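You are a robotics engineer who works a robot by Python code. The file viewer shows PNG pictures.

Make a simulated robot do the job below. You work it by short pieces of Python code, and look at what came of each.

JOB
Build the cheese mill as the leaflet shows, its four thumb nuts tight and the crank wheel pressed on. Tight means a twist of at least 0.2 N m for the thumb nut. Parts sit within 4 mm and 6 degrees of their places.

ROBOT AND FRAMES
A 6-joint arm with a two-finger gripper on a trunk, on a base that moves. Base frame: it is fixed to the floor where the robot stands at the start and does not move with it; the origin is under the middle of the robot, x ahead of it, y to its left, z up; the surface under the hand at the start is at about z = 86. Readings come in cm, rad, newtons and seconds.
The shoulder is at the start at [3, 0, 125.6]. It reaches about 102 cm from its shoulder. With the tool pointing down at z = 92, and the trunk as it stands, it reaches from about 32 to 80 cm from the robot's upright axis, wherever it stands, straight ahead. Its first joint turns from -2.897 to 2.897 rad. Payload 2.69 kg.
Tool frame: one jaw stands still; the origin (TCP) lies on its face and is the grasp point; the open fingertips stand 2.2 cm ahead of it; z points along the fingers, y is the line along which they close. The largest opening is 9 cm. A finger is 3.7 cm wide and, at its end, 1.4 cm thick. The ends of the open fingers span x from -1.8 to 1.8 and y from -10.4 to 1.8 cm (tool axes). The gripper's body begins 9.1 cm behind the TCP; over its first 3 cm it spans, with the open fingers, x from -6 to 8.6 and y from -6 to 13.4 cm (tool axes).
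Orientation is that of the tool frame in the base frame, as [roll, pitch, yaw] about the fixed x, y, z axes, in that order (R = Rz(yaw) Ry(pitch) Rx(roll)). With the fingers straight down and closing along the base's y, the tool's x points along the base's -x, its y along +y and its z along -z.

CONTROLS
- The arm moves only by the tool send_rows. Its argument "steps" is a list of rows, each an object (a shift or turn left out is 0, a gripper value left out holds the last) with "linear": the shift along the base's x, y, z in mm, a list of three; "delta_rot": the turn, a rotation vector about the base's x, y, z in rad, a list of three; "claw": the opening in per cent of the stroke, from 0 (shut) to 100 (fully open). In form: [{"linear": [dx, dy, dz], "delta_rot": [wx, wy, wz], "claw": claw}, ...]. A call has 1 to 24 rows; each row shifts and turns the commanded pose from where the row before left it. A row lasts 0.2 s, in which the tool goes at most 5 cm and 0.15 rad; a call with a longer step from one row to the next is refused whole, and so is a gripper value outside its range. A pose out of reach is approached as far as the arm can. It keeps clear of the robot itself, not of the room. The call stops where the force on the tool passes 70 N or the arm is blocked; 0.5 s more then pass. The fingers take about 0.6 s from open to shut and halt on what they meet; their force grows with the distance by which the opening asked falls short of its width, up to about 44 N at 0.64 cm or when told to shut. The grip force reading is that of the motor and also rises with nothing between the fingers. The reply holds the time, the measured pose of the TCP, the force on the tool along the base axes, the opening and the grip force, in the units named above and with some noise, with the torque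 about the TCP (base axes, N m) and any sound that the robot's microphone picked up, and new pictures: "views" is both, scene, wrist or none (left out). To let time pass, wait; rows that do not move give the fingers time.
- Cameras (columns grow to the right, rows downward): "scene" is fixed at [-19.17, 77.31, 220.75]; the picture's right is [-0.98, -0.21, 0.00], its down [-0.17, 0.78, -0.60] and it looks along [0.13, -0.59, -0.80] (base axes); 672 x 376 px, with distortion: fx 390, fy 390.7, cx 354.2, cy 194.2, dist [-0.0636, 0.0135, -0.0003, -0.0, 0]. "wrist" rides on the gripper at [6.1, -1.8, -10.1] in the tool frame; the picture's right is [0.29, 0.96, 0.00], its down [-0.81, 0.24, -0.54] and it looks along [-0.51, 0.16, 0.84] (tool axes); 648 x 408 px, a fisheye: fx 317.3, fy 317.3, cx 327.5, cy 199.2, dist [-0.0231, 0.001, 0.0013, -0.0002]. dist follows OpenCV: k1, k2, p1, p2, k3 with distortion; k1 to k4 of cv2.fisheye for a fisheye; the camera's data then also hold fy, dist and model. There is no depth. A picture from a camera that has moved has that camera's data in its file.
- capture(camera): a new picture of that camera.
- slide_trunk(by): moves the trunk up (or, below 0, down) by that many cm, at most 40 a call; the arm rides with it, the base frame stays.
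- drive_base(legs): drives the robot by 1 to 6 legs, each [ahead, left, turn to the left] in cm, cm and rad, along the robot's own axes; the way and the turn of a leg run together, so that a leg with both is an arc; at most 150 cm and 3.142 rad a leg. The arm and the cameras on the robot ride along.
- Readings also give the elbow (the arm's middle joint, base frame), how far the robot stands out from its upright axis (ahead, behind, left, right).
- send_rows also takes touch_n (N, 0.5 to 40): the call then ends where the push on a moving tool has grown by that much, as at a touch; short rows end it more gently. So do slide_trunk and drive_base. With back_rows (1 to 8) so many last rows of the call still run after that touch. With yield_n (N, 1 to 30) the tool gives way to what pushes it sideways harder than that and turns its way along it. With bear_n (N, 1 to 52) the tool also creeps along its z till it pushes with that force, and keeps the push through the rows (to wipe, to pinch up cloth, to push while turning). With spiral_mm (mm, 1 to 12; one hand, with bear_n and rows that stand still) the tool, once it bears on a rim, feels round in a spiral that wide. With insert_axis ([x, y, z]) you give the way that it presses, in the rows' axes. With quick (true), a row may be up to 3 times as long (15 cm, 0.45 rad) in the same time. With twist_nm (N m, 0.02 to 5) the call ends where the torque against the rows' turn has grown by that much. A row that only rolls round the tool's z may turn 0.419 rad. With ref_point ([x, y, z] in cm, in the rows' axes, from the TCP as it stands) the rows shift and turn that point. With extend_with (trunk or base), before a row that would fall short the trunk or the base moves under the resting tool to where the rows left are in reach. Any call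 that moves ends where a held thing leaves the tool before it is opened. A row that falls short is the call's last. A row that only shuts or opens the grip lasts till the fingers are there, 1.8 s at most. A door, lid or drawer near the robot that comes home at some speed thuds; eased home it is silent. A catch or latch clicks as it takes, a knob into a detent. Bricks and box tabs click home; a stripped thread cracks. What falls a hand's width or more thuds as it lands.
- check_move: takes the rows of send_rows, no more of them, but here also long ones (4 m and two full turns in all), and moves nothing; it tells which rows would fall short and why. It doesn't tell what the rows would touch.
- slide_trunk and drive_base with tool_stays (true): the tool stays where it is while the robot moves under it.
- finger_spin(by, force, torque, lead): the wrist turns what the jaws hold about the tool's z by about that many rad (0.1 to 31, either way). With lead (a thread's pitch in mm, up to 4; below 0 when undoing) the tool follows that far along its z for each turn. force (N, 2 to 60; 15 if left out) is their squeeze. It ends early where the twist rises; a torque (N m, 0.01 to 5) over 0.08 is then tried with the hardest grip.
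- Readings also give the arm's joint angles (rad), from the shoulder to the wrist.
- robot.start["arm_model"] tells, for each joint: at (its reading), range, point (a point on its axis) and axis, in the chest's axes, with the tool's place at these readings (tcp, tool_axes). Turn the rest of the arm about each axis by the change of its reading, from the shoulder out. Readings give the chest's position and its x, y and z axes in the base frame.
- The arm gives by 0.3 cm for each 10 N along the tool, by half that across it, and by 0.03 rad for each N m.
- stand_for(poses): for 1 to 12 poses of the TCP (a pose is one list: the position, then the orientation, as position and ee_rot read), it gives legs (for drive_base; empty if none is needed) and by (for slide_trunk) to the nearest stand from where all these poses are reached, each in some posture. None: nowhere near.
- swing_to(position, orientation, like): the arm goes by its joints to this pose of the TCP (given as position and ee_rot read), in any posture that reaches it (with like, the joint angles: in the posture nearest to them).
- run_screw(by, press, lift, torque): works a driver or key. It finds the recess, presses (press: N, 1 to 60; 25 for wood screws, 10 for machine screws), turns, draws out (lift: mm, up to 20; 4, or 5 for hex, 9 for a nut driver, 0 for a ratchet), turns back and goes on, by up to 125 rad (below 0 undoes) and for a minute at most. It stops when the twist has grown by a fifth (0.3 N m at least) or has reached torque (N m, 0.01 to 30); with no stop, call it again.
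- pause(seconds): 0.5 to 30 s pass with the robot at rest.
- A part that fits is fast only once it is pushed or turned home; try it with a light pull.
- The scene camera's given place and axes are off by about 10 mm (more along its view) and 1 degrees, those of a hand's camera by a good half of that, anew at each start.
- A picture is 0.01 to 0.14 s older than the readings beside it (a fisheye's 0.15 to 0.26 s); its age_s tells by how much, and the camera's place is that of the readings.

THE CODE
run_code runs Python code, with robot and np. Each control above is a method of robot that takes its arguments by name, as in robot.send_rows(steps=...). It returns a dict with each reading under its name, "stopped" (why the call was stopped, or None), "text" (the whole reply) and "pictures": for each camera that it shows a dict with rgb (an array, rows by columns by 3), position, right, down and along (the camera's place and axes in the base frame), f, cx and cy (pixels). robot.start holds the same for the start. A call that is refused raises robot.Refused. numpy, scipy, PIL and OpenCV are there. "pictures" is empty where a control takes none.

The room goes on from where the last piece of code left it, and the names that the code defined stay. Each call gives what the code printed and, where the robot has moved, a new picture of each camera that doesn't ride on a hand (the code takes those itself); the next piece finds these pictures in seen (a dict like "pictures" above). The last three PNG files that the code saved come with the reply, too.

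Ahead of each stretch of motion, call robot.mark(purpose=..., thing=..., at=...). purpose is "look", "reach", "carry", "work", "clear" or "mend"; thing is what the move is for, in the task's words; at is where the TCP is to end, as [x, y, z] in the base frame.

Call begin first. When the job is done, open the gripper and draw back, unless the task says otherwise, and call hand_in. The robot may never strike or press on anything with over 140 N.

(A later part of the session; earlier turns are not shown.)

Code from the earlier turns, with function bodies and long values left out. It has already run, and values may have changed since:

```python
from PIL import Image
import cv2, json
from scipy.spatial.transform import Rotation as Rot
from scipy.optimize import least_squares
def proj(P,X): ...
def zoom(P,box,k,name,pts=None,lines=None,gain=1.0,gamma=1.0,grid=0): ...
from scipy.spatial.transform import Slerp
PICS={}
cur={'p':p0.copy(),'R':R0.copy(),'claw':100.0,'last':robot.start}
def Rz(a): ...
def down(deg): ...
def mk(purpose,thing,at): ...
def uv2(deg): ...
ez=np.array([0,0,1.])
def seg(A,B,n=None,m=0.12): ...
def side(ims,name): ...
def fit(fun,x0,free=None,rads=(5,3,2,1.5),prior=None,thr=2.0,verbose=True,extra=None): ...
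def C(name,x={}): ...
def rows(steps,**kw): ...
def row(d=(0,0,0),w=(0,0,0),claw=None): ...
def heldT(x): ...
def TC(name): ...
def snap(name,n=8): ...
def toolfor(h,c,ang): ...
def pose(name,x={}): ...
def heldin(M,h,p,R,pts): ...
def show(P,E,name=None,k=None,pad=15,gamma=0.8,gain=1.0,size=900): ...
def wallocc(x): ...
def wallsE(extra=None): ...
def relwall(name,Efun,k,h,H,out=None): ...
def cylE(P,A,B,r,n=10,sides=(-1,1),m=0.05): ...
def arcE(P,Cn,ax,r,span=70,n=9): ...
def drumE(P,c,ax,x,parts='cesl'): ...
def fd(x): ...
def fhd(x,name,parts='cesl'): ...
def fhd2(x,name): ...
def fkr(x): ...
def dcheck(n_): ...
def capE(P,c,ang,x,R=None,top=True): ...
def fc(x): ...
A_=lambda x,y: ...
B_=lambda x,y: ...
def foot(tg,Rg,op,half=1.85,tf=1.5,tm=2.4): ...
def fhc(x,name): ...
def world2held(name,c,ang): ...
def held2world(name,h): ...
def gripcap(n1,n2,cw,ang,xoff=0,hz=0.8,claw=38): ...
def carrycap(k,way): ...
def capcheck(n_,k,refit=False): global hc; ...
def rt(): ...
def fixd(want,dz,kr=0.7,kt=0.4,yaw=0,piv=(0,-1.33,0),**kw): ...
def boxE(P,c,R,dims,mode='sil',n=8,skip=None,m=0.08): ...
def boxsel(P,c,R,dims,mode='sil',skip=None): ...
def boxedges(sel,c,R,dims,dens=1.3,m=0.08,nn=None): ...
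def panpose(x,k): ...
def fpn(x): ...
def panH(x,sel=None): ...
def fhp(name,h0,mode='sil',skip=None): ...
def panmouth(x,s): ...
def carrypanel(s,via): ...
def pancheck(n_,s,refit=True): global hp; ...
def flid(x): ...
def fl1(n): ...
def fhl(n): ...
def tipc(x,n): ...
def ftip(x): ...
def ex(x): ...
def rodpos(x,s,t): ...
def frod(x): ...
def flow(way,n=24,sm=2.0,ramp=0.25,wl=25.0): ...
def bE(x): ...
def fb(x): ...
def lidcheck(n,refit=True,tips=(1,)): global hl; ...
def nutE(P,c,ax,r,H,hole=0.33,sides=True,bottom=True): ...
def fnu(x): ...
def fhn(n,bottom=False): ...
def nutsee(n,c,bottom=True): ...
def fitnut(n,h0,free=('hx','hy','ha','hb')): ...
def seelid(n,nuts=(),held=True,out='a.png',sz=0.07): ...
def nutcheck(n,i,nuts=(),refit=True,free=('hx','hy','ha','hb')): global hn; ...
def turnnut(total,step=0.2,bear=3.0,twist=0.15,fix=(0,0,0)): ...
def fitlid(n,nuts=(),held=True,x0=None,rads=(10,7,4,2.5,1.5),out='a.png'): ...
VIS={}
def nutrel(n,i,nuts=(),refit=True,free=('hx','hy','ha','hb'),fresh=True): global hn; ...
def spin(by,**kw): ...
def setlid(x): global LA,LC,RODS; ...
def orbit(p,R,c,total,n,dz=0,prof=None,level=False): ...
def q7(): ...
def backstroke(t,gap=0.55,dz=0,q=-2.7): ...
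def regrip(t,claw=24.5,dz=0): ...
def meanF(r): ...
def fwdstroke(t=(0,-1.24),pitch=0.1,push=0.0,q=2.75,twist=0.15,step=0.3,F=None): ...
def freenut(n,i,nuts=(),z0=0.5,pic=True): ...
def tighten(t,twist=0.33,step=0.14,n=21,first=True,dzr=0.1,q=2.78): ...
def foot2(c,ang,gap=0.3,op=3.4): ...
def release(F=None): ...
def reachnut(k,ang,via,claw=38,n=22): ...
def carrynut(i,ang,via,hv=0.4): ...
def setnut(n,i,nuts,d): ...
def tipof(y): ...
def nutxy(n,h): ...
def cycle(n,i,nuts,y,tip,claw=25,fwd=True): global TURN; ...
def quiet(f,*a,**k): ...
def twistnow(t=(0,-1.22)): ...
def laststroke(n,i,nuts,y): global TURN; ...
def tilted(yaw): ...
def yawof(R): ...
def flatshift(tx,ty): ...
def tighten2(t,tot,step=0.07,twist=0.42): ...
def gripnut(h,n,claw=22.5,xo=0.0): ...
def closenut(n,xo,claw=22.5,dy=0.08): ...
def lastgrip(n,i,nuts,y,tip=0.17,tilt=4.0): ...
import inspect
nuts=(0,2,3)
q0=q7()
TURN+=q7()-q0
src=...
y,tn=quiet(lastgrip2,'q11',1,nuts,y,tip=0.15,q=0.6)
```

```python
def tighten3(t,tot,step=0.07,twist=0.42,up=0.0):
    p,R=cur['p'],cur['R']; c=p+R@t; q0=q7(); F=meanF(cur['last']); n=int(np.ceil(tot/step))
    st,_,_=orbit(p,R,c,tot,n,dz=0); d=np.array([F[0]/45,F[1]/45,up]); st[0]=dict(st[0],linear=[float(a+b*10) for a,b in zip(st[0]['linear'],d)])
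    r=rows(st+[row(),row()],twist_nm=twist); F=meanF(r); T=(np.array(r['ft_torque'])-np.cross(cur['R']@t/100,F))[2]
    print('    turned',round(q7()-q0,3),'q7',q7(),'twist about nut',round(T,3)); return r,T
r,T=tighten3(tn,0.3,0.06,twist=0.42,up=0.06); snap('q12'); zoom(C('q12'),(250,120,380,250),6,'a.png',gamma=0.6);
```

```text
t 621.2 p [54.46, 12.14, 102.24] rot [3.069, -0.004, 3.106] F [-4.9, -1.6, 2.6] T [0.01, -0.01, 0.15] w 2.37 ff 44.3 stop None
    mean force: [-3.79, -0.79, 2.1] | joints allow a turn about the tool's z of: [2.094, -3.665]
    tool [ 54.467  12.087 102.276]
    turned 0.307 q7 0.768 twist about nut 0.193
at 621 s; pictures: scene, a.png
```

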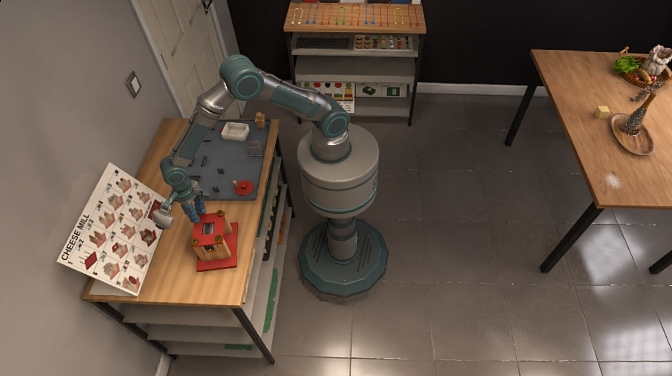

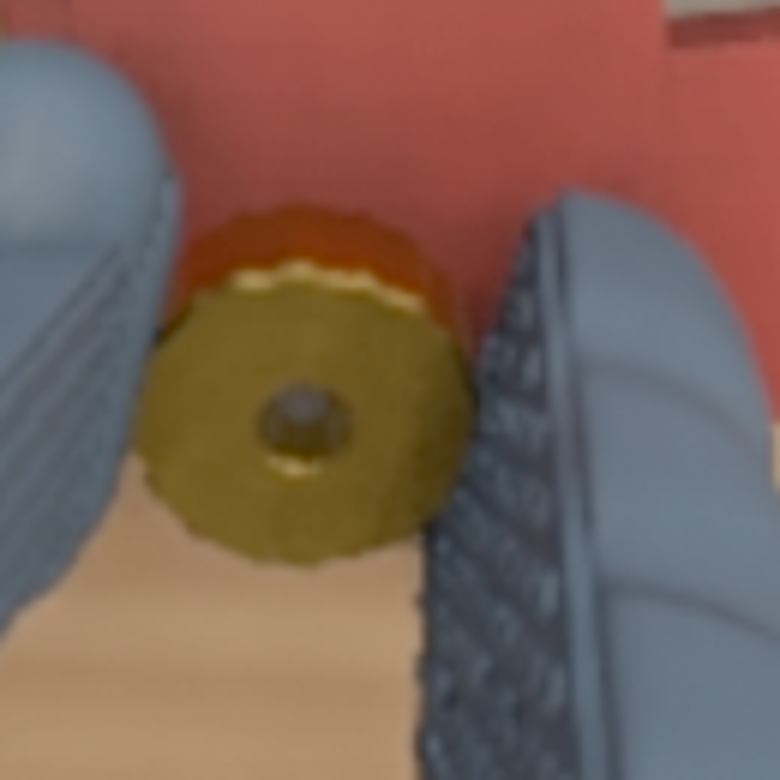

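```python
from scipy.ndimage import map_coordinates
def knurl(n,h0=None):
    T=TC(n); T['occ']=None
    x,f=quiet(fitnut,n,dict(hx=0,hy=-1.2,hz=1.05,ha=-4*0,hb=0,hc=0),('hx','hy'))
    t,R=heldT(x); a=np.radians(np.arange(0,360,1.5)); rr=np.linspace(1.0,1.5,26)
    X=t+rr[:,None,None]*np.stack([np.cos(a),np.sin(a),0*a],-1)[None]
    uv=proj(T,X.reshape(-1,3)); im=np.stack([map_coordinates(T['rgb'][...,c].astype(float),[uv[:,1],uv[:,0]],order=3) for c in range(3)],-1).reshape(len(rr),len(a),3)
    return cv2.resize(np.clip(255*(np.clip(im,0,255)/255)**0.6,0,255).astype(np.uint8),None,fx=6,fy=6,interpolation=cv2.INTER_CUBIC)
r,T=tighten3(tn,0.14,0.05,twist=0.3); snap('q13')
Image.fromarray(np.vstack([knurl(n) for n in ('q9c','q10','q11c','q12','q13')])).save('a.png')
```

```text
t 622.7 p [54.58, 12.15, 102.24] rot [3.07, 0.0, 2.967] F [2.6, 1.2, 1.5] T [-0.01, -0.01, 0.23] w 2.37 ff 43.7 stop None
    mean force: [1.16, 1.28, 1.62] | joints allow a turn about the tool's z of: [2.094, -3.84]
    tool [ 54.639  12.081 102.281]
    turned 0.157 q7 0.925 twist about nut 0.219
at 623 s; pictures: scene, a.png
```

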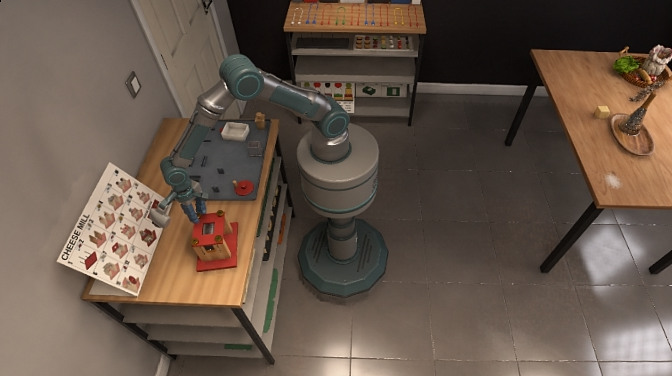

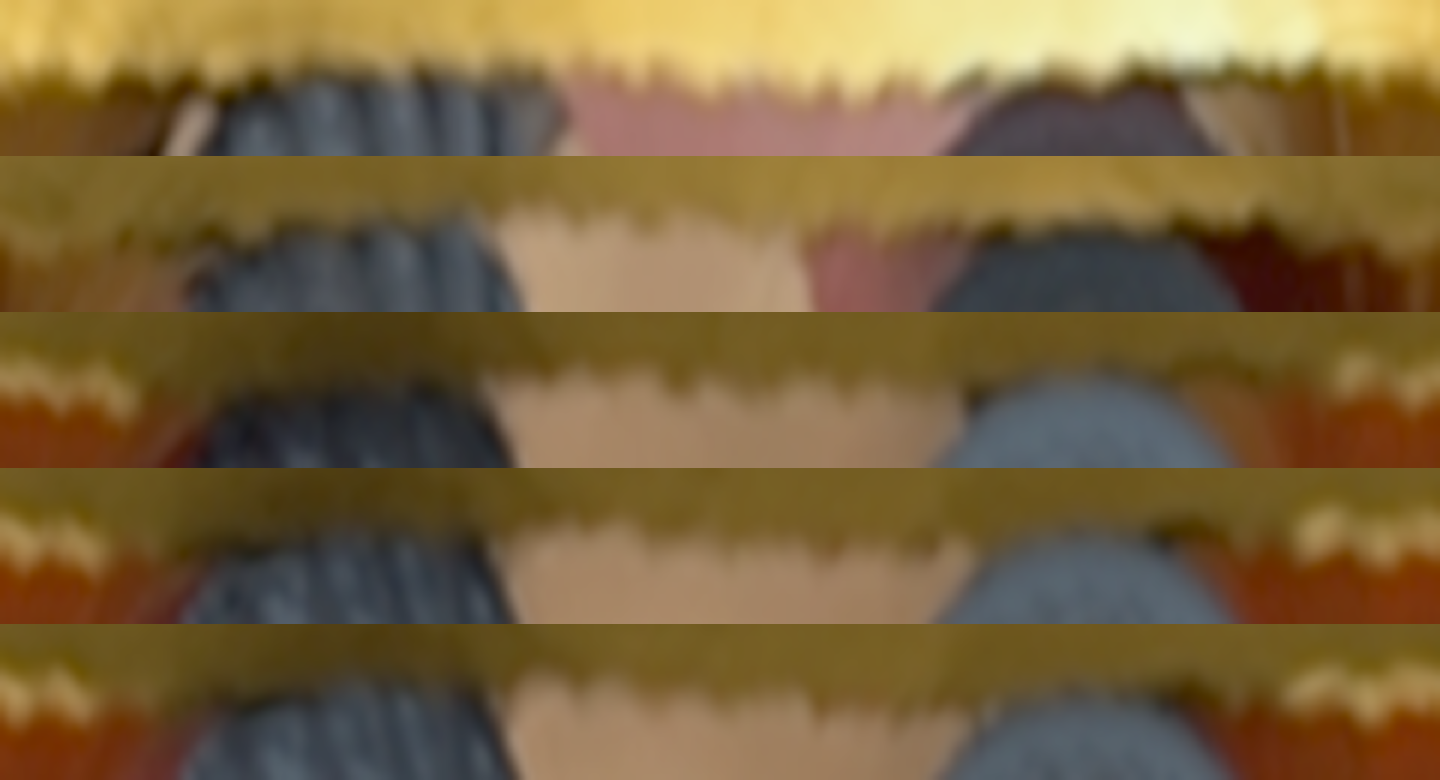

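```python
r,T=tighten3(tn,0.45,0.065,twist=0.2); snap('q14')
Image.fromarray(np.vstack([knurl(n) for n in ('q12','q13','q14')])).save('a.png')
```

```text
t 625.4 p [54.94, 11.95, 102.26] rot [3.071, -0.003, 2.521] F [-3.7, 1.5, 1.3] T [0.06, -0.02, 0.19] w 2.37 ff 43.8 stop None
    mean force: [-3.54, 1.37, 2.46] | joints allow a turn about the tool's z of: [1.571, -4.363]
    tool [ 54.999  11.945 102.188]
    turned 0.475 q7 1.4 twist about nut 0.232
at 625 s; pictures: scene, a.png
```

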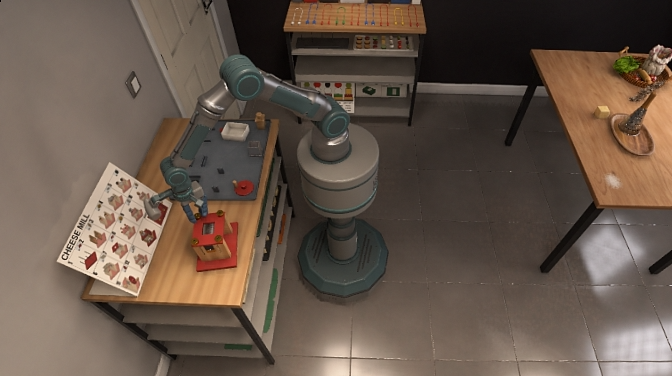

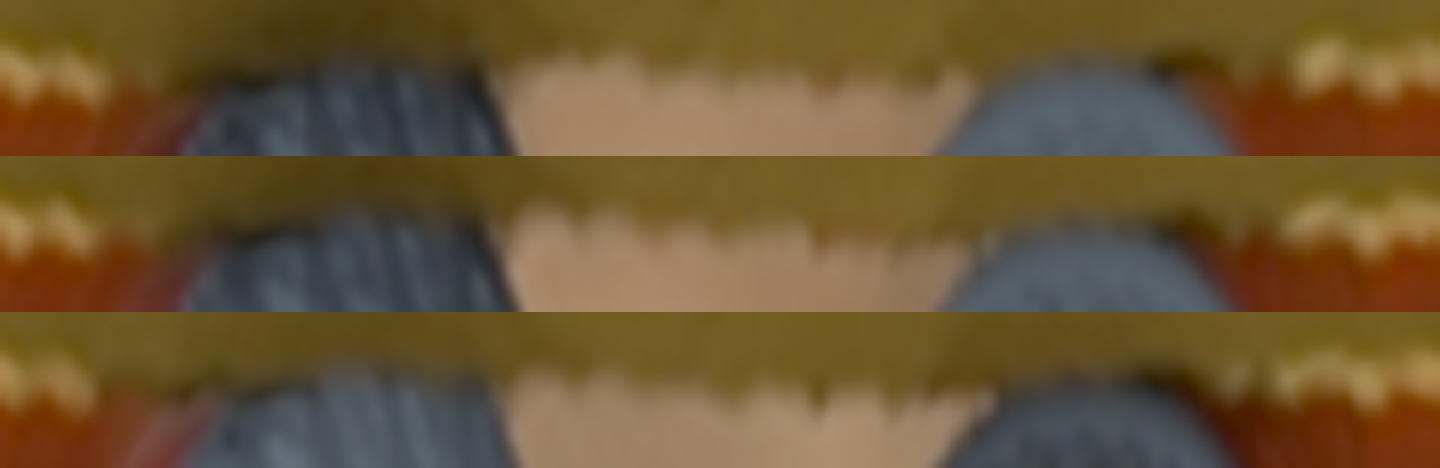

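```python
r,T=tighten3(tn,0.22,0.075,twist=0.2,up=0.07); snap('q15')
Image.fromarray(np.vstack([knurl(n) for n in ('q13','q14','q15')])).save('a.png')
```

```text
t 626.4 p [55.16, 11.87, 102.3] rot [3.075, -0.006, 2.419] F [-1.1, -0.6, -0.3] T [0.02, -0.01, -0.2] w 2.37 ff 44.1 stop stopped in row 3: the torque grew by the amount asked; the commanded pose is now the measured one
    joints allow a turn about the tool's z of: [1.396, -4.363] | stopped in row 3: the torque grew by the amount asked; the commanded pose is now the measured one
    tool [ 55.132  11.901 102.269]
    turned 0.111 q7 1.511 twist about nut -0.195
at 626 s; pictures: scene, a.png
```

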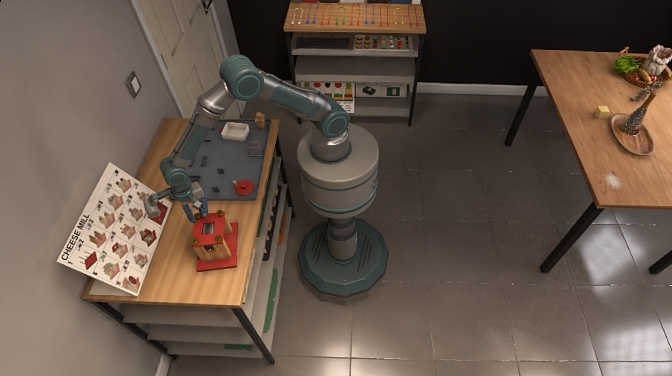

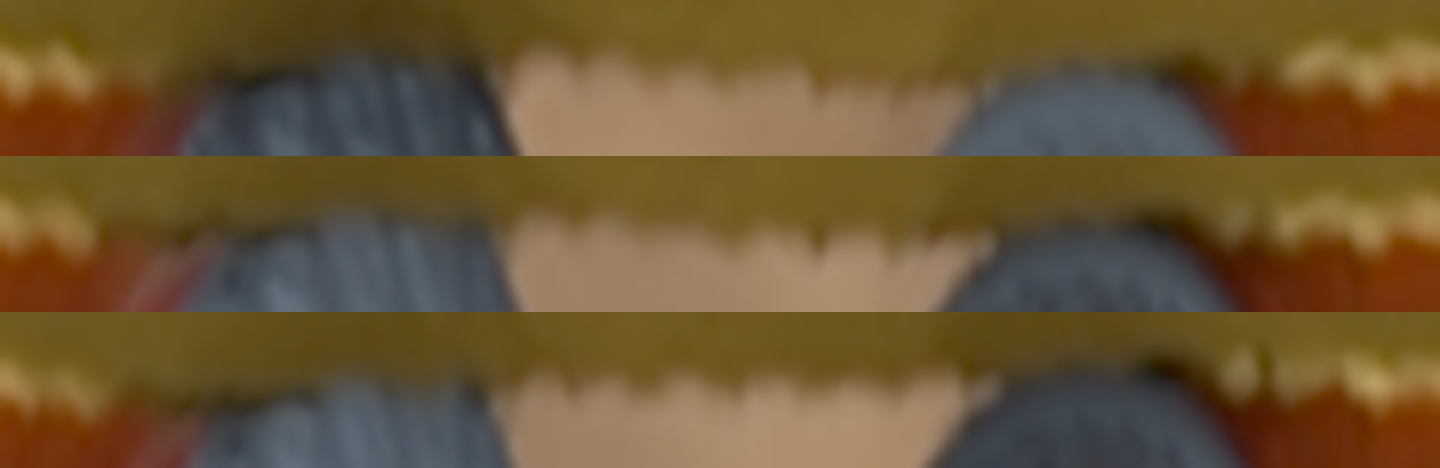

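```python
r,T=tighten3(tn,0.13,0.035,twist=0.75); snap('q16')
Image.fromarray(np.vstack([knurl(n) for n in ('q14','q15','q16')])).save('a.png')
```

```text
t 628.4 p [55.26, 11.78, 102.13] rot [3.07, -0.003, 2.313] F [3.6, -3.0, 0.7] T [-0.02, -0.02, 0.35] w 2.4 ff 43.5 stop None
    mean force: [2.86, -3.44, 1.23] | joints allow a turn about the tool's z of: [1.222, -4.538]
    tool [ 55.222  11.795 102.173]
    turned 0.121 q7 1.632 twist about nut 0.299
at 628 s; pictures: scene, a.png
```

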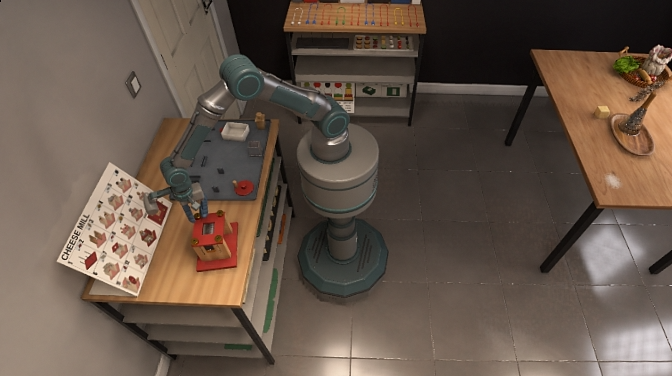

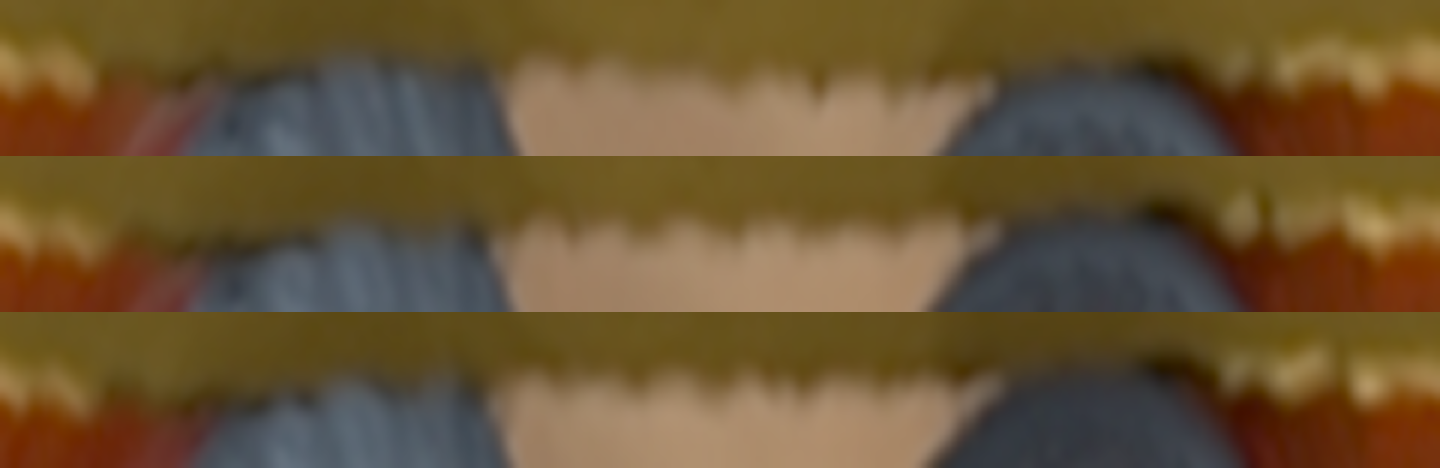

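```python
c=np.array([52.19,-35.92,90.0])
good=[]
for n in PICS:
    try:
        P=C(n); q=proj(P,c[None])[0]; D=np.linalg.norm(c-P['position'])
        if 30<q[0]<618 and 20<q[1]<388 and (c-P['position'])@P['along']>0 and D<42: good.append((n,np.round(q),np.round(P['position'],1),round(D,1)))
    except Exception as e: pass
for g in good: print(g)
zoom(C('q1'),(210,240,340,390),7,'a.png',gamma=0.7);
```

```text
('w0', array([254., 142.]), array([ 37.3, -31.8, 123.2]), np.float64(36.6))
('c1', array([606., 270.]), array([ 82.5, -49.2, 104.6]), np.float64(36.2))
('g1', array([210.,  52.]), array([ 46.2, -35.1, 106.2]), np.float64(17.3))
('g2', array([166.,  68.]), array([ 46.1, -35. , 101.2]), np.float64(12.7))
('g3', array([174.,  71.]), array([ 46.3, -35.3, 101.2]), np.float64(12.7))
('h1', array([607., 175.]), array([ 76.5, -31.9, 106.7]), np.float64(29.8))
('j1', array([532., 226.]), array([ 68.8, -38.6, 101.3]), np.float64(20.2))
('j2', array([551., 252.]), array([ 68.6, -38.7,  99.1]), np.float64(18.9))
('j3', array([551., 250.]), array([ 68.7, -38.6,  99.1]), np.float64(19.0))
('j4', array([538., 233.]), array([ 68.8, -38.6, 100.7]), np.float64(19.9))
('j5', array([529., 226.]), array([ 69.5, -38.6,  99.9]), np.float64(20.1))
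('j6', array([536., 233.]), array([ 69.5, -38.5,  99.2]), np.float64(19.8))
('j7', array([546., 244.]), array([ 69. , -38.7,  99.2]), np.float64(19.4))
('j8', array([542., 240.]), array([ 69. , -38.7,  99.6]), np.float64(19.5))
('j9', array([542., 240.]), array([ 69. , -38.7,  99.6]), np.float64(19.5))
('n1', array([583., 295.]), array([ 77.1, -47.9, 102. ]), np.float64(30.2))
('n2', array([594., 312.]), array([ 77.3, -48. , 100. ]), np.float64(29.6))
('q1', array([267., 323.]), array([ 56.8, -52.4, 101.9]), np.float64(20.9))
('q2', array([267., 345.]), array([ 57. , -52.3, 100.1]), np.float64(19.8))
('q2b', array([260., 354.]), array([ 56.6, -52.3,  99.4]), np.float64(19.4))
at 628 s; pictures: a.png
```

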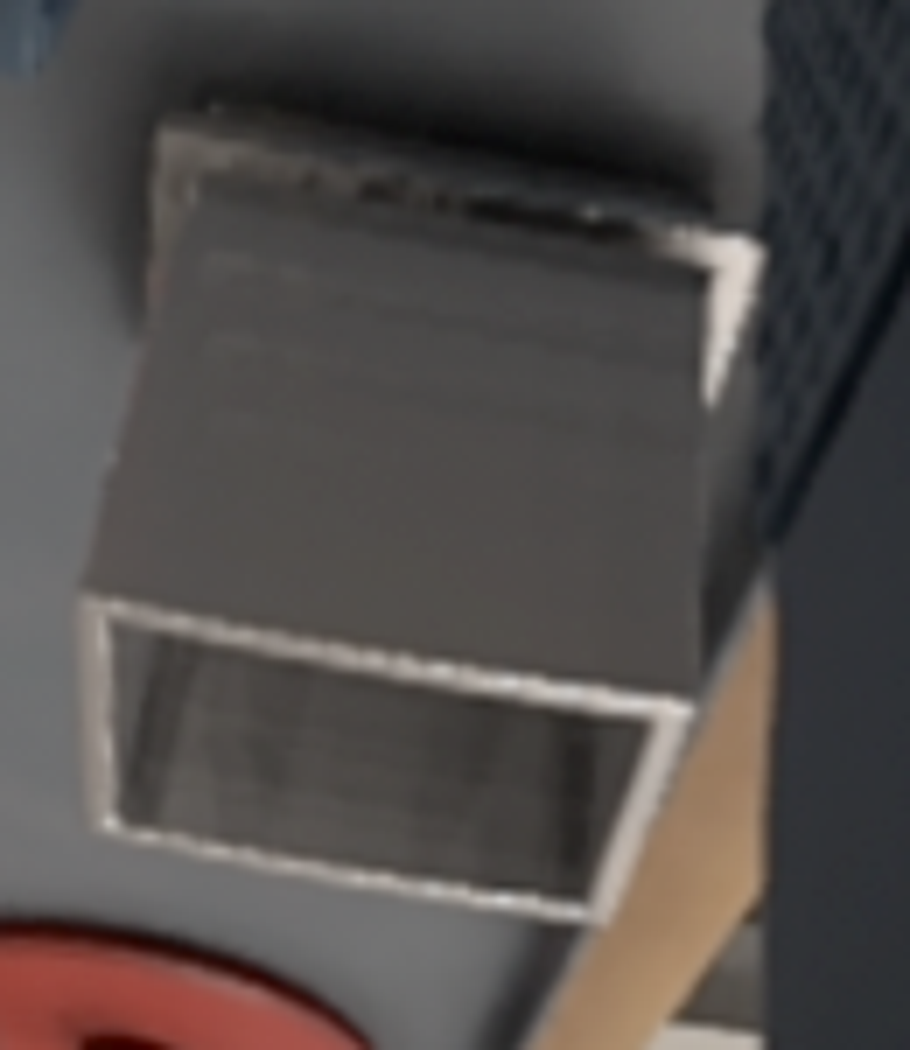

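```python
def rectE(c,u,v,a,b,n=8,m=0.08,which=(0,1,2,3)):
    f=lambda s,t:np.array(c)+u*s*a/2+v*t*b/2
    L=[(f(-1,-1),f(-1,1)),(f(1,-1),f(1,1)),(f(-1,-1),f(1,-1)),(f(-1,1),f(1,1))]
    return [seg(A,B,n,m) for i,(A,B) in enumerate(L) if i in which]
HO=dict(x=52.19,y=-35.92,z=92.32,a=15,L=5.0,W=4.15,t=0.2,fz=87.35,f=0.35)
def hopE(P,c,R,x,inner=True,flange=True,vert=True):
    "c: top centre, R columns: long, short, up"
    u,v,w=R.T; E=rectE(c,u,v,x['L'],x['W'])
    if inner: E+=rectE(c,u,v,x['L']-2*x['t'],x['W']-2*x['t'])
    H=x['z']-x['fz']
    if flange: E+=rectE(c-w*H,u,v,x['L']+2*x['f'],x['W']+2*x['f'])
    if vert:
        key=('hop',id(P['rgb']))
        if key not in VIS: VIS[key]=[e for e in boxsel(P,c-w*H/2,R,(x['L'],x['W'],H),'sil') if e[0]==2]
        E+=boxedges(VIS[key],c-w*H/2,R,(x['L'],x['W'],H),nn=(0,0,8))
    P['occ']=list(P.get('occ') or [])+[(c-w*(H/2+0.05),R,(x['L']/2-0.3,x['W']/2-0.3,H/2-0.15))]
    return E
names=('g1','g2','j2','q1','q2b')
def fh(x):
    o=[]
    for n in names:
        P=C(n,x); P['occ']=None; o.append((P,hopE(P,np.array([x['x'],x['y'],x['z']]),Rz(np.radians(x['a'])) if False else np.c_[uv2(x['a'])[0],uv2(x['a'])[1],ez],x)))
    return o
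x0=dict(HO); pr={}
for n in names:
    for k in 'xyz': x0[n+'_'+k]=0; pr[n+'_'+k]=(0,0.06)
xh=fit(fh,x0,rads=(2.5,1.5,1.2,1.0),prior=pr)
side([show(P,E,size=600,gamma=0.7) for P,E in fh(xh)[:3]],'a.png'); side([show(P,E,size=700,gamma=0.7) for P,E in fh(xh)[3:]],'b.png')
```

```text
x=52.129(0.03) y=-35.908(0.03) z=92.300(0.03) a=15.262(0.08) L=5.002(0.01) W=4.080(0.01) t=0.203(0.00) fz=87.283(0.04) f=0.415(0.00) g1_x=-0.019(0.03) g1_y=-0.029(0.03) g1_z=-0.149(0.03) g2_x=0.056(0.03) g2_y=-0.000(0.03) g2_z=-0.119(0.03) j2_x=-0.003(0.04) j2_y=0.125(0.03) j2_z=0.039(0.03) q1_x=-0.102(0.03) q1_y=-0.080(0.04) q1_z=0.144(0.03) q2b_x=0.068(0.03) q2b_y=-0.016(0.04) q2b_z=0.085(0.03) | n [54, 57, 83, 80, 74] med 0.22
at 628 s; pictures: a.png, b.png
```

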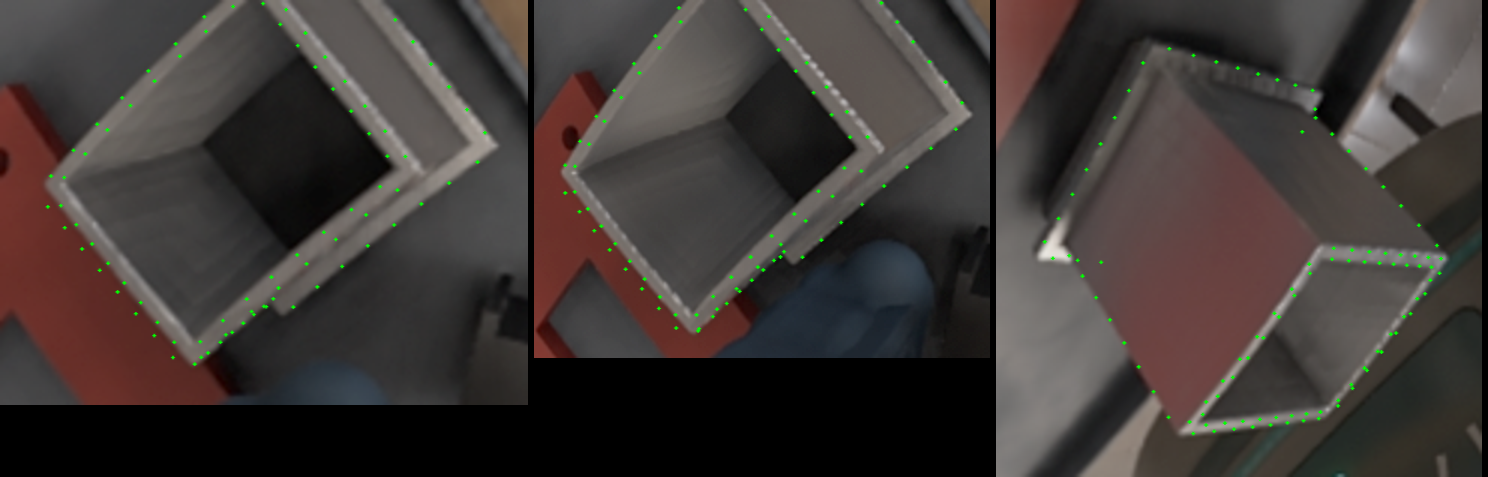

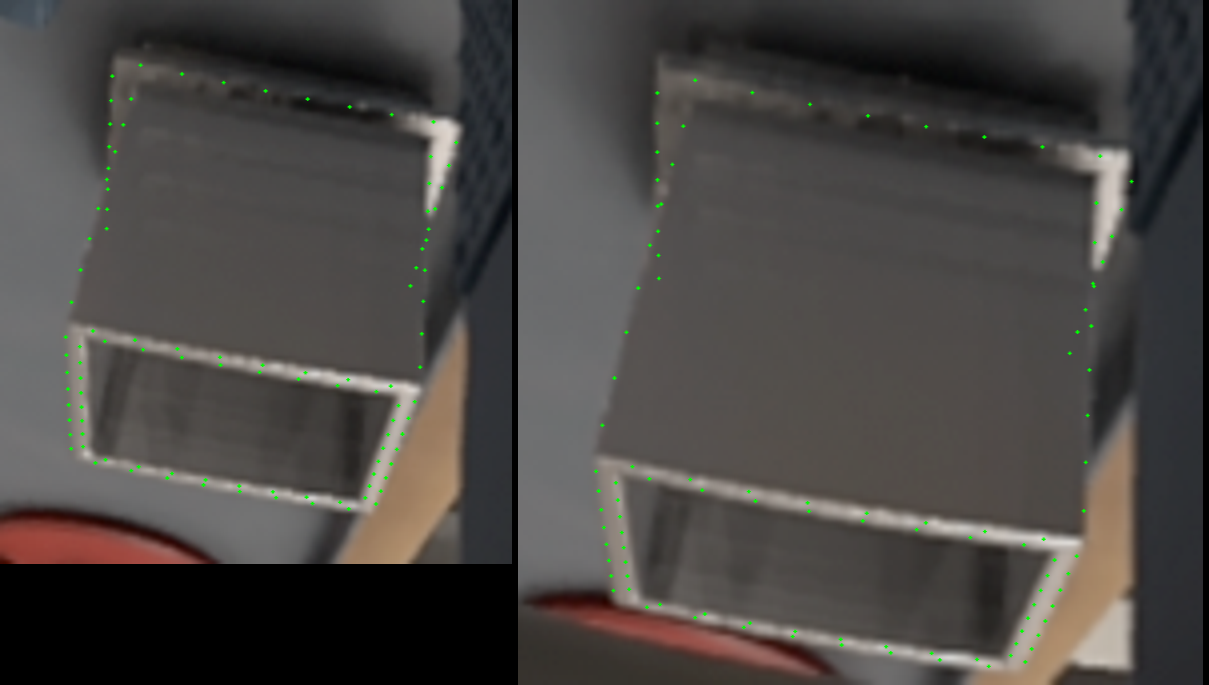

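```python
x0=dict(xh); x0.update(L=4.85,W=4.05,t=0.2,x=52.05)
for n in names:
    for k in 'xyz': x0[n+'_'+k]=0; pr[n+'_'+k]=(0,0.15)
free=[k for k in x0 if k not in ('L','W','t','f')]
x1=fit(fh,x0,free,rads=(4,2.5,1.5),prior=pr)
xh=fit(fh,x1,rads=(1.5,1.2,1.0),prior=pr)
side([show(P,E,size=600,gamma=0.7) for P,E in fh(xh)[:3]],'a.png'); side([show(P,E,size=700,gamma=0.7) for P,E in fh(xh)[3:]],'b.png')
```

```text
x=52.163(0.07) y=-36.065(0.07) z=92.392(0.07) a=15.345(0.08) fz=87.501(0.07) g1_x=0.158(0.07) g1_y=-0.153(0.07) g1_z=-0.105(0.07) g2_x=0.238(0.07) g2_y=-0.132(0.07) g2_z=-0.060(0.07) j2_x=-0.270(0.07) j2_y=0.009(0.07) j2_z=0.035(0.07) q1_x=-0.129(0.07) q1_y=0.069(0.07) q1_z=0.121(0.07) q2b_x=0.003(0.07) q2b_y=0.208(0.07) q2b_z=0.010(0.07) | n [73, 56, 96, 97, 96] med 0.3
x=52.111(0.07) y=-35.969(0.08) z=92.208(0.09) a=15.313(0.07) L=4.975(0.03) W=4.169(0.02) t=0.289(0.00) fz=87.215(0.11) f=0.403(0.00) g1_x=0.003(0.08) g1_y=-0.034(0.08) g1_z=0.010(0.07) g2_x=0.055(0.08) g2_y=-0.008(0.08) g2_z=-0.020(0.07) j2_x=0.025(0.10) j2_y=0.060(0.07) j2_z=0.009(0.07) q1_x=-0.109(0.07) q1_y=-0.086(0.09) q1_z=0.053(0.07) q2b_x=0.026(0.07) q2b_y=0.067(0.09) q2b_z=-0.051(0.07) | n [79, 80, 91, 94, 94] med 0.19
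at 628 s; pictures: a.png, b.png
```

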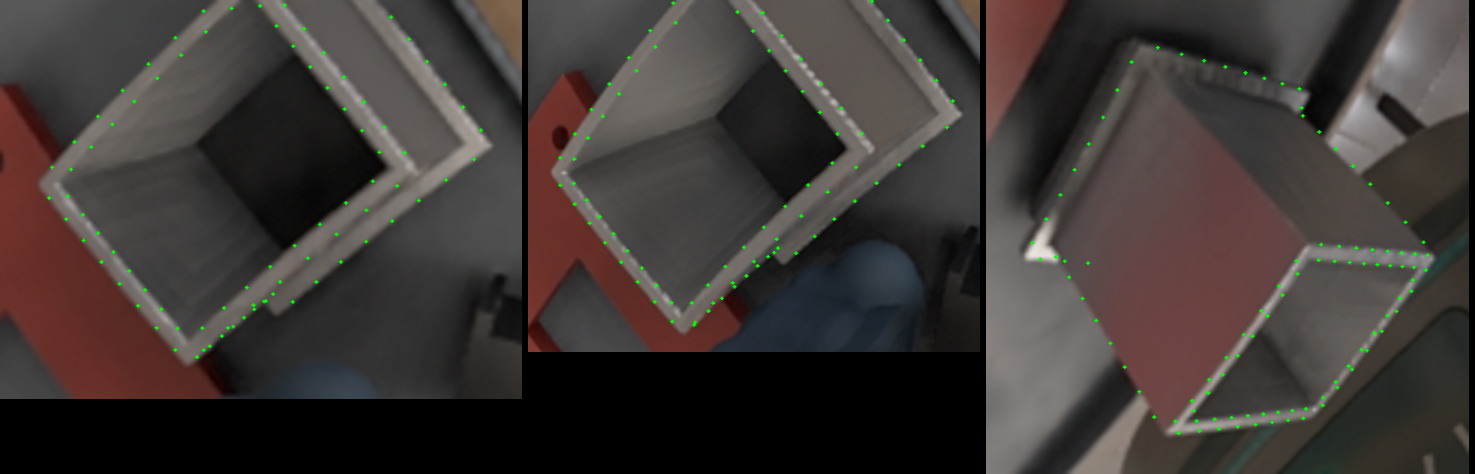

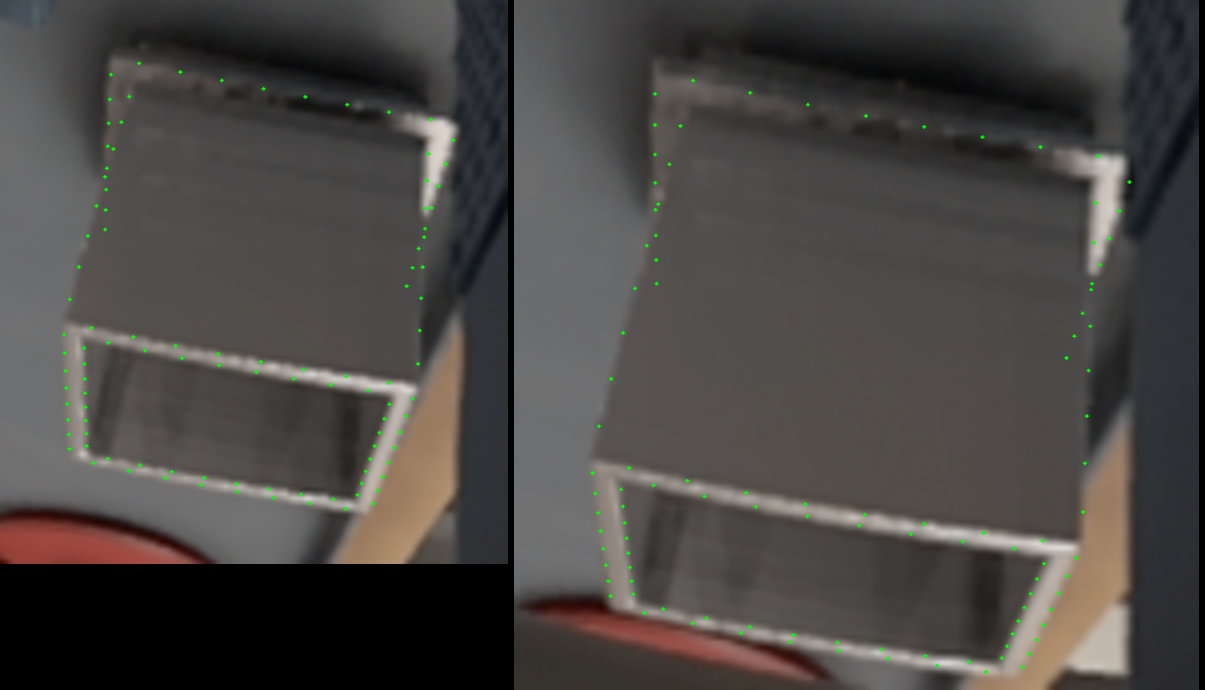

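```python
HO={k:xh[k] for k in HO}; HO.update(L=4.99,W=4.18,t=0.295,f=0.4)
am=robot.start['arm_model']; 
for j in am['joints'] if isinstance(am,dict) and 'joints' in am else am: print(j)
print(am if isinstance(am,dict) and 'joints' not in am else {k:v for k,v in am.items() if k!='joints'})
print({k:v for k,v in cur['last'].items() if k not in('pictures','text')})
```

```text
at
range
point
axis
slides
tcp
tool_axes
{'at': [0.62605, 0.45239, 0.0, 1.91306, 0.00052, 0.7744, -0.6264], 'range': [[-2.86234, 2.86234], [-1.46608, 2.05949], [0.0, 0.0], [0.03491, 2.56563], [-2.86234, 2.86234], [-2.00713, 2.00713], [-3.00197, 3.00197]], 'point': [[2.73, 0.16, -17.24], [2.69, 0.19, 0.07], [6.98, -2.91, 11.03], [19.86, -12.23, 34.89], [28.96, -18.81, 29.14], [43.45, -29.29, 11.02], [43.48, -29.3, 4.02]], 'axis': [[0.0024, -0.0015, -1.0], [0.5859, 0.8104, 0.0002], [0.0, 0.0, 0.0], [0.5859, 0.8104, 0.0002], [0.5694, -0.4115, -0.7117], [0.5862, 0.8102, 0.0006], [0.0039, -0.0021, -1.0]], 'slides': [False, False, False, False, False, False, False], 'tcp': [43.55, -29.34, -12.78], 'tool_axes': [[-1.0, 0.0, -0.0039], [0.0, 1.0, -0.0021], [0.0039, -0.0021, -1.0]]}
{'stopped': None, 'time': 628.4, 'position': [55.26, 11.78, 102.13], 'ee_rot': [3.07, -0.003, 2.313], 'force': [3.6, -3.0, 0.7], 'mean force': [2.86, -3.44, 1.23], 'ft_torque': [-0.02, -0.02, 0.35], 'grip_width': 2.4, 'finger_force': 43.5, 'joint angles': [-0.798, 0.672, 0.0, 1.681, -0.003, 0.716, 1.632], 'elbow': [33.4, -10.81, 149.81], "joints allow a turn about the tool's z of": [1.222, -4.538], 'trunk travel left (down, up)': [-27.4, 26.6], 'robot x, y, heading': [10.75, -31.12, 0.005], 'stands out': [59.2, 27.0, 53.2, 27.0], 'chest position': [10.85, -30.84, 120.49], 'chest axes': [[1.0, 0.0019, -0.0029], [-0.0019, 1.0, -0.0017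], [0.0029, 0.0017, 1.0]]}
at 628 s; pictures: none, as the robot has not moved
```

```python
AQ=np.array(am['at']);AP=np.array(am['point']);AA=np.array(am['axis']);AT=np.array(am['tcp']);AR=np.array(am['tool_axes']).T;QR=np.array(am['range'])
def chest(r=None):
    r=r or cur['last']; return np.array(r['chest position']),np.array(r['chest axes']).T
def FK(q,ch=None,links=False):
    cp,cR=ch or chest(); R=np.eye(3); t=np.zeros(3); L=[]
    for i in range(7):
        L.append(cp+cR@(R@AP[i]+t))
        if i==2: continue
        Ri=Rot.from_rotvec(AA[i]/np.linalg.norm(AA[i])*(q[i]-AQ[i])).as_matrix(); t=R@(AP[i]-Ri@AP[i])+t; R=R@Ri
    p=cp+cR@(R@AT+t); Rt=cR@R@AR
    return (p,Rt,np.array(L)) if links else (p,Rt)
def IK(p,R,q0,ch=None):
    idx=[0,1,3,4,5,6]; q0=np.array(q0,float)
    def res(v):
        q=q0.copy(); q[idx]=v; a,b=FK(q,ch); return np.r_[a-p,30*Rot.from_matrix(b@R.T).as_rotvec()]
    so=least_squares(res,q0[idx]); q=q0.copy(); q[idx]=so.x; return q,np.linalg.norm(so.fun)
def IKpath(way,q0=None,ch=None,n=8,p0=None,R0=None):
    q=np.array(cur['last']['joint angles'] if q0 is None else q0); p0,R0=FK(q,ch); out=[]
    for p,R in way:
        sl=Slerp([0,1],Rot.from_matrix(np.array([R0,R]))); Qs=[]
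        for t in np.linspace(0,1,n+1)[1:]:
            q,e=IK(p0+(np.array(p)-p0)*t,sl(t).as_matrix(),q,ch); Qs.append(q)
        Qs=np.array(Qs); bad=[i+1 for i in (0,1,3,4,5,6) if Qs[:,i].min()<QR[i,0] or Qs[:,i].max()>QR[i,1]]
        print(np.round(p,1),np.round(q,2),'err',round(e,2),'min|q6|',round(np.abs(Qs[:,5]).min(),2),'LIMIT '+str(bad) if bad else ''); p0,R0=np.array(p,float),R; out.append(q)
    return out
q=cur['last']['joint angles']; p,R=FK(q); print(p,cur['p'],Rot.from_matrix(R@cur['R'].T).as_rotvec())
u,v=uv2(15.3); hp=np.array([HO['x'],HO['y'],90.7])+v*2.2
IKpath([(hp+ez*12,down(15.3)),(hp+ez*4,down(15.3)),(hp,down(15.3)),(hp+ez*12,down(30)),([46.5,13.8,106],down(110.5))]);
```

```text
[ 54.954  11.875 102.356] [ 55.222  11.795 102.173] [-0.003  0.    -0.   ]
[ 51.5 -33.8 102.7] [ 0.09  0.33  0.    2.32  0.01  0.49 -0.36] err 0.0 min|q6| 0.49 
[ 51.5 -33.8  94.7] [ 0.09  0.53  0.    2.33  0.01  0.28 -0.36] err 0.0 min|q6| 0.28 
[ 51.5 -33.8  90.7] [ 0.09  0.64  0.    2.32  0.02  0.18 -0.37] err 0.0 min|q6| 0.18 
[ 51.5 -33.8 102.7] [ 0.09  0.33  0.    2.32  0.01  0.49 -0.61] err 0.0 min|q6| 0.22 
[ 46.5  13.8 106. ] [-0.93  0.57  0.    1.75  0.    0.82 -1.  ] err 0.0 min|q6| 0.5
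at 628 s; pictures: none, as the robot has not moved
```

```python
r=rows(release()); p=cur['p'].copy()
u,v=uv2(15.3); hp=np.array([HO['x'],HO['y'],90.7])+v*(2.09+0.55)
st,pp=flow([(p+[0,-2.5,1.5],down(-42),42),(hp+[0.3,7,10.5],down(8),60),(hp+ez*6.5,down(15.3),60),(hp+ez*4.3,down(15.3),60)],20,sm=1.8,ramp=(0.12,0.25),wl=18)
print(robot.check_move(steps=st)['text'])
mk('reach','hopper',hp); r=rows(st+[row(),row()]); P=snap('r1')
def fh1(n,**kw):
    def f(x):
        P=C(n); P['occ']=None; u,v=uv2(x['a']); return [(P,hopE(P,np.array([x['x'],x['y'],x['z']]),np.c_[u,v,ez],dict(x,fz=x['z']-5.0),**kw))]
    return f
x=fit(fh1('r1'),HO,['x','y','z','a'],rads=(3,2,1.5),prior={'z':(92.21,0.1)})
side([show(*fh1('r1')(x)[0],size=700,gamma=0.7),zoom(P,(0,0,648,408),2,None,gamma=0.7)],'a.png'); p,R=pose('r1'); print(R.T@(np.array([x['x'],x['y'],x['z']])-p),yawof(R))
```

```text
t 630.6 p [55.37, 11.89, 103.87] rot [3.077, -0.003, 2.302] F [-0.2, 0.3, 0.1] T [0.0, 0.0, 0.01] w 3.42 ff 0.3 stop None
    joints allow a turn about the tool's z of: [1.222, -4.538]
    tool [ 55.355  11.883 103.798]
flow max step 2.92 max turn 0.095
every row is in reach
t 635.9 p [51.43, -33.33, 95.05] rot [3.136, -0.001, -2.877] F [0.1, 0.2, 0.4] T [-0.05, 0.0, -0.03] w 5.32 ff 0.1 stop None
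    mean force: [0.02, -0.28, -0.01] | joints allow a turn about the tool's z of: [3.316, -2.618]
    tool [ 51.445 -33.328  94.957]
x=52.174(0.01) y=-35.963(0.00) z=92.182(0.02) a=15.233(0.14) | n [93] med 0.21
[-0.019 -2.748  2.761] 15.1629843259276
at 636 s; pictures: scene, a.png
```

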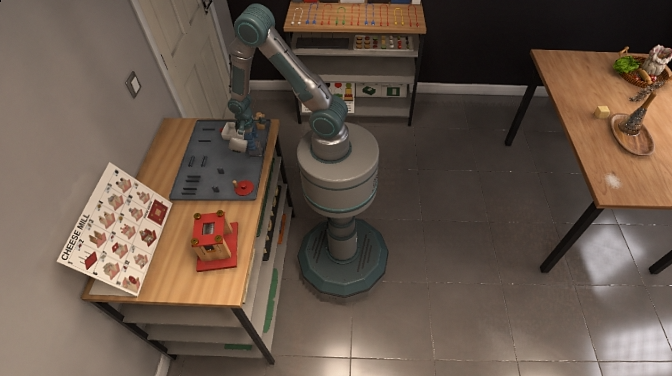

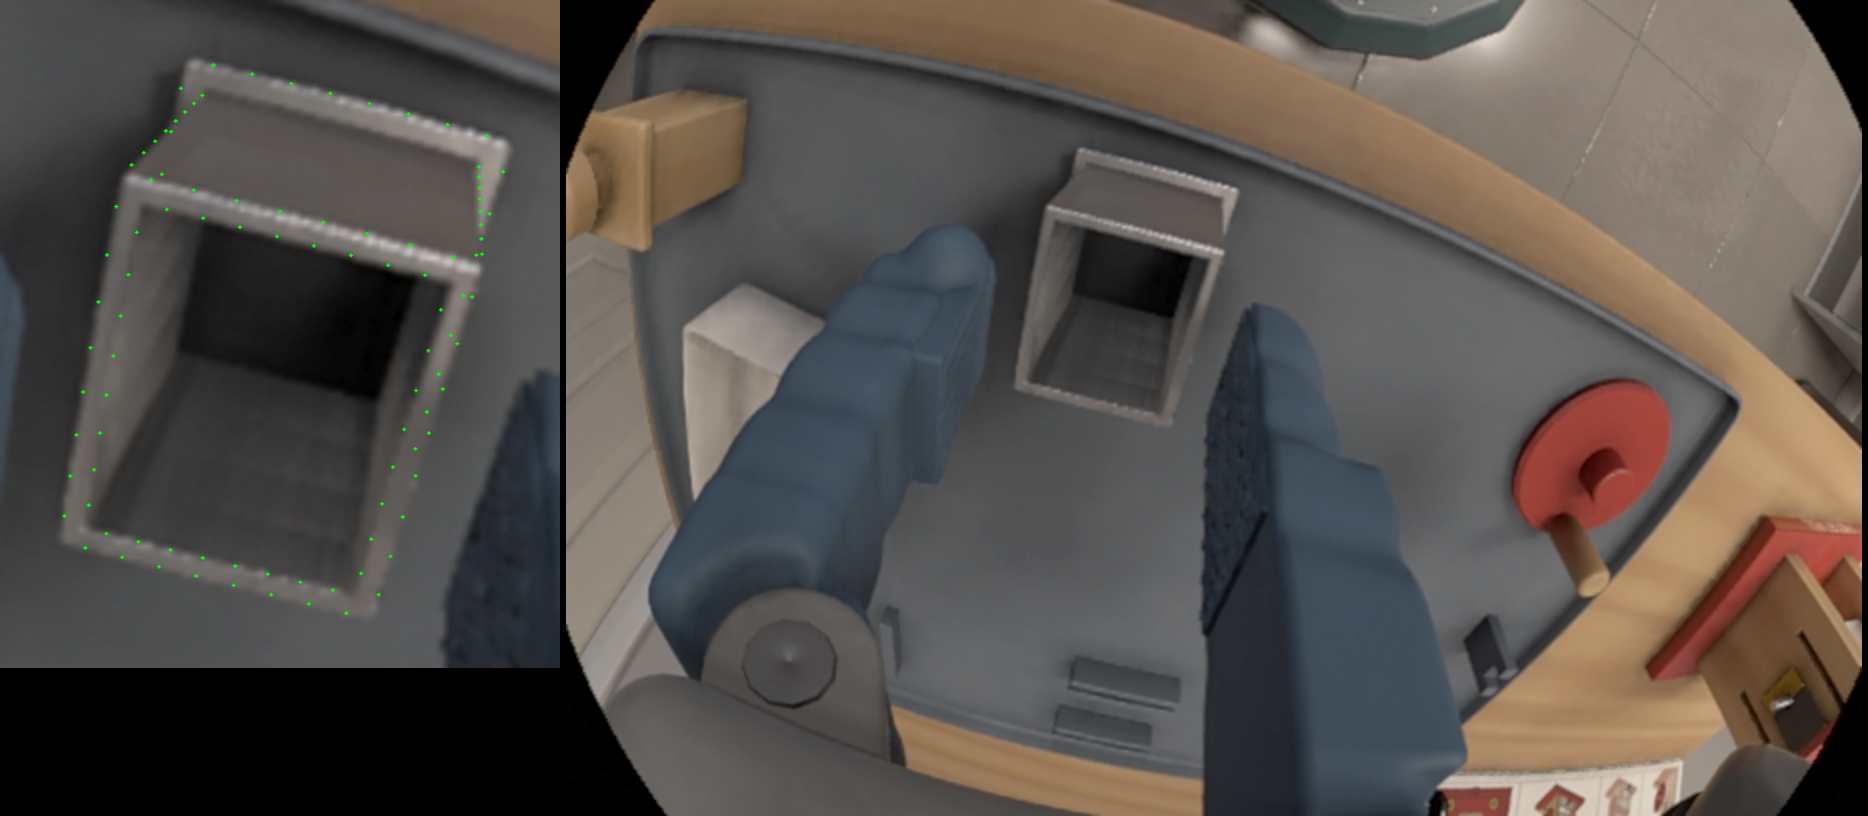

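```python
R=cur['R']; ty=R[:,1]
r=rows([row(-ez*0.6-ty*0.1),row(-ez*1.3-ty*0.12),row(-ez*1.3-ty*0.1,claw=57),row(-ez*0.75-ty*0.13),row(-ez*0.3-ty*0.12,claw=53),row(claw=41),row(),row()])
P=snap('r2')
def heldhop(n,**kw):
    def f(x):
        T=TC(n); T['occ']=None; t,Rh=heldT(x); return [(T,hopE(T,t,Rh,dict(HO,fz=HO['z']-5.0),**kw))]
    return f
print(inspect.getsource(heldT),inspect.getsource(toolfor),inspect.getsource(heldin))
hh=fit(heldhop('r2'),dict(hx=0,hy=-2.07,hz=-1.5,ha=0,hb=0,hc=0),rads=(5,3,2,1.5))
side([show(*heldhop('r2')(hh)[0],size=700,gamma=0.7),zoom(P,(0,0,648,408),2,None,gamma=0.7)],'a.png')
```

```text
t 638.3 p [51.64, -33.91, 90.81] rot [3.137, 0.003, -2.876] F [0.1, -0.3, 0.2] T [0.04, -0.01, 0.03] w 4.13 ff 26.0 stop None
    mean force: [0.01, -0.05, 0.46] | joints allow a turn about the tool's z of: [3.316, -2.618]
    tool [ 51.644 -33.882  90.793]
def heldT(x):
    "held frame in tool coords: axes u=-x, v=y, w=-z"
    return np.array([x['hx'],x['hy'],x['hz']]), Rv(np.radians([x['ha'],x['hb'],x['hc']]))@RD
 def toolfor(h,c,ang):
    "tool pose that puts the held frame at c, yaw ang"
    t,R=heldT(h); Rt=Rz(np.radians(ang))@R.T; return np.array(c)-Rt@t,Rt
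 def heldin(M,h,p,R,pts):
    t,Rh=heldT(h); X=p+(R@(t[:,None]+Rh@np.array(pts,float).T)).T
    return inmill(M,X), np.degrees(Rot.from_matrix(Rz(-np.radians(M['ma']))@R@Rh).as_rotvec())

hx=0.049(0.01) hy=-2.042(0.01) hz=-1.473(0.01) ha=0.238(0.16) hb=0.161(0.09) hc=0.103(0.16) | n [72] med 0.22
at 638 s; pictures: scene, a.png
```

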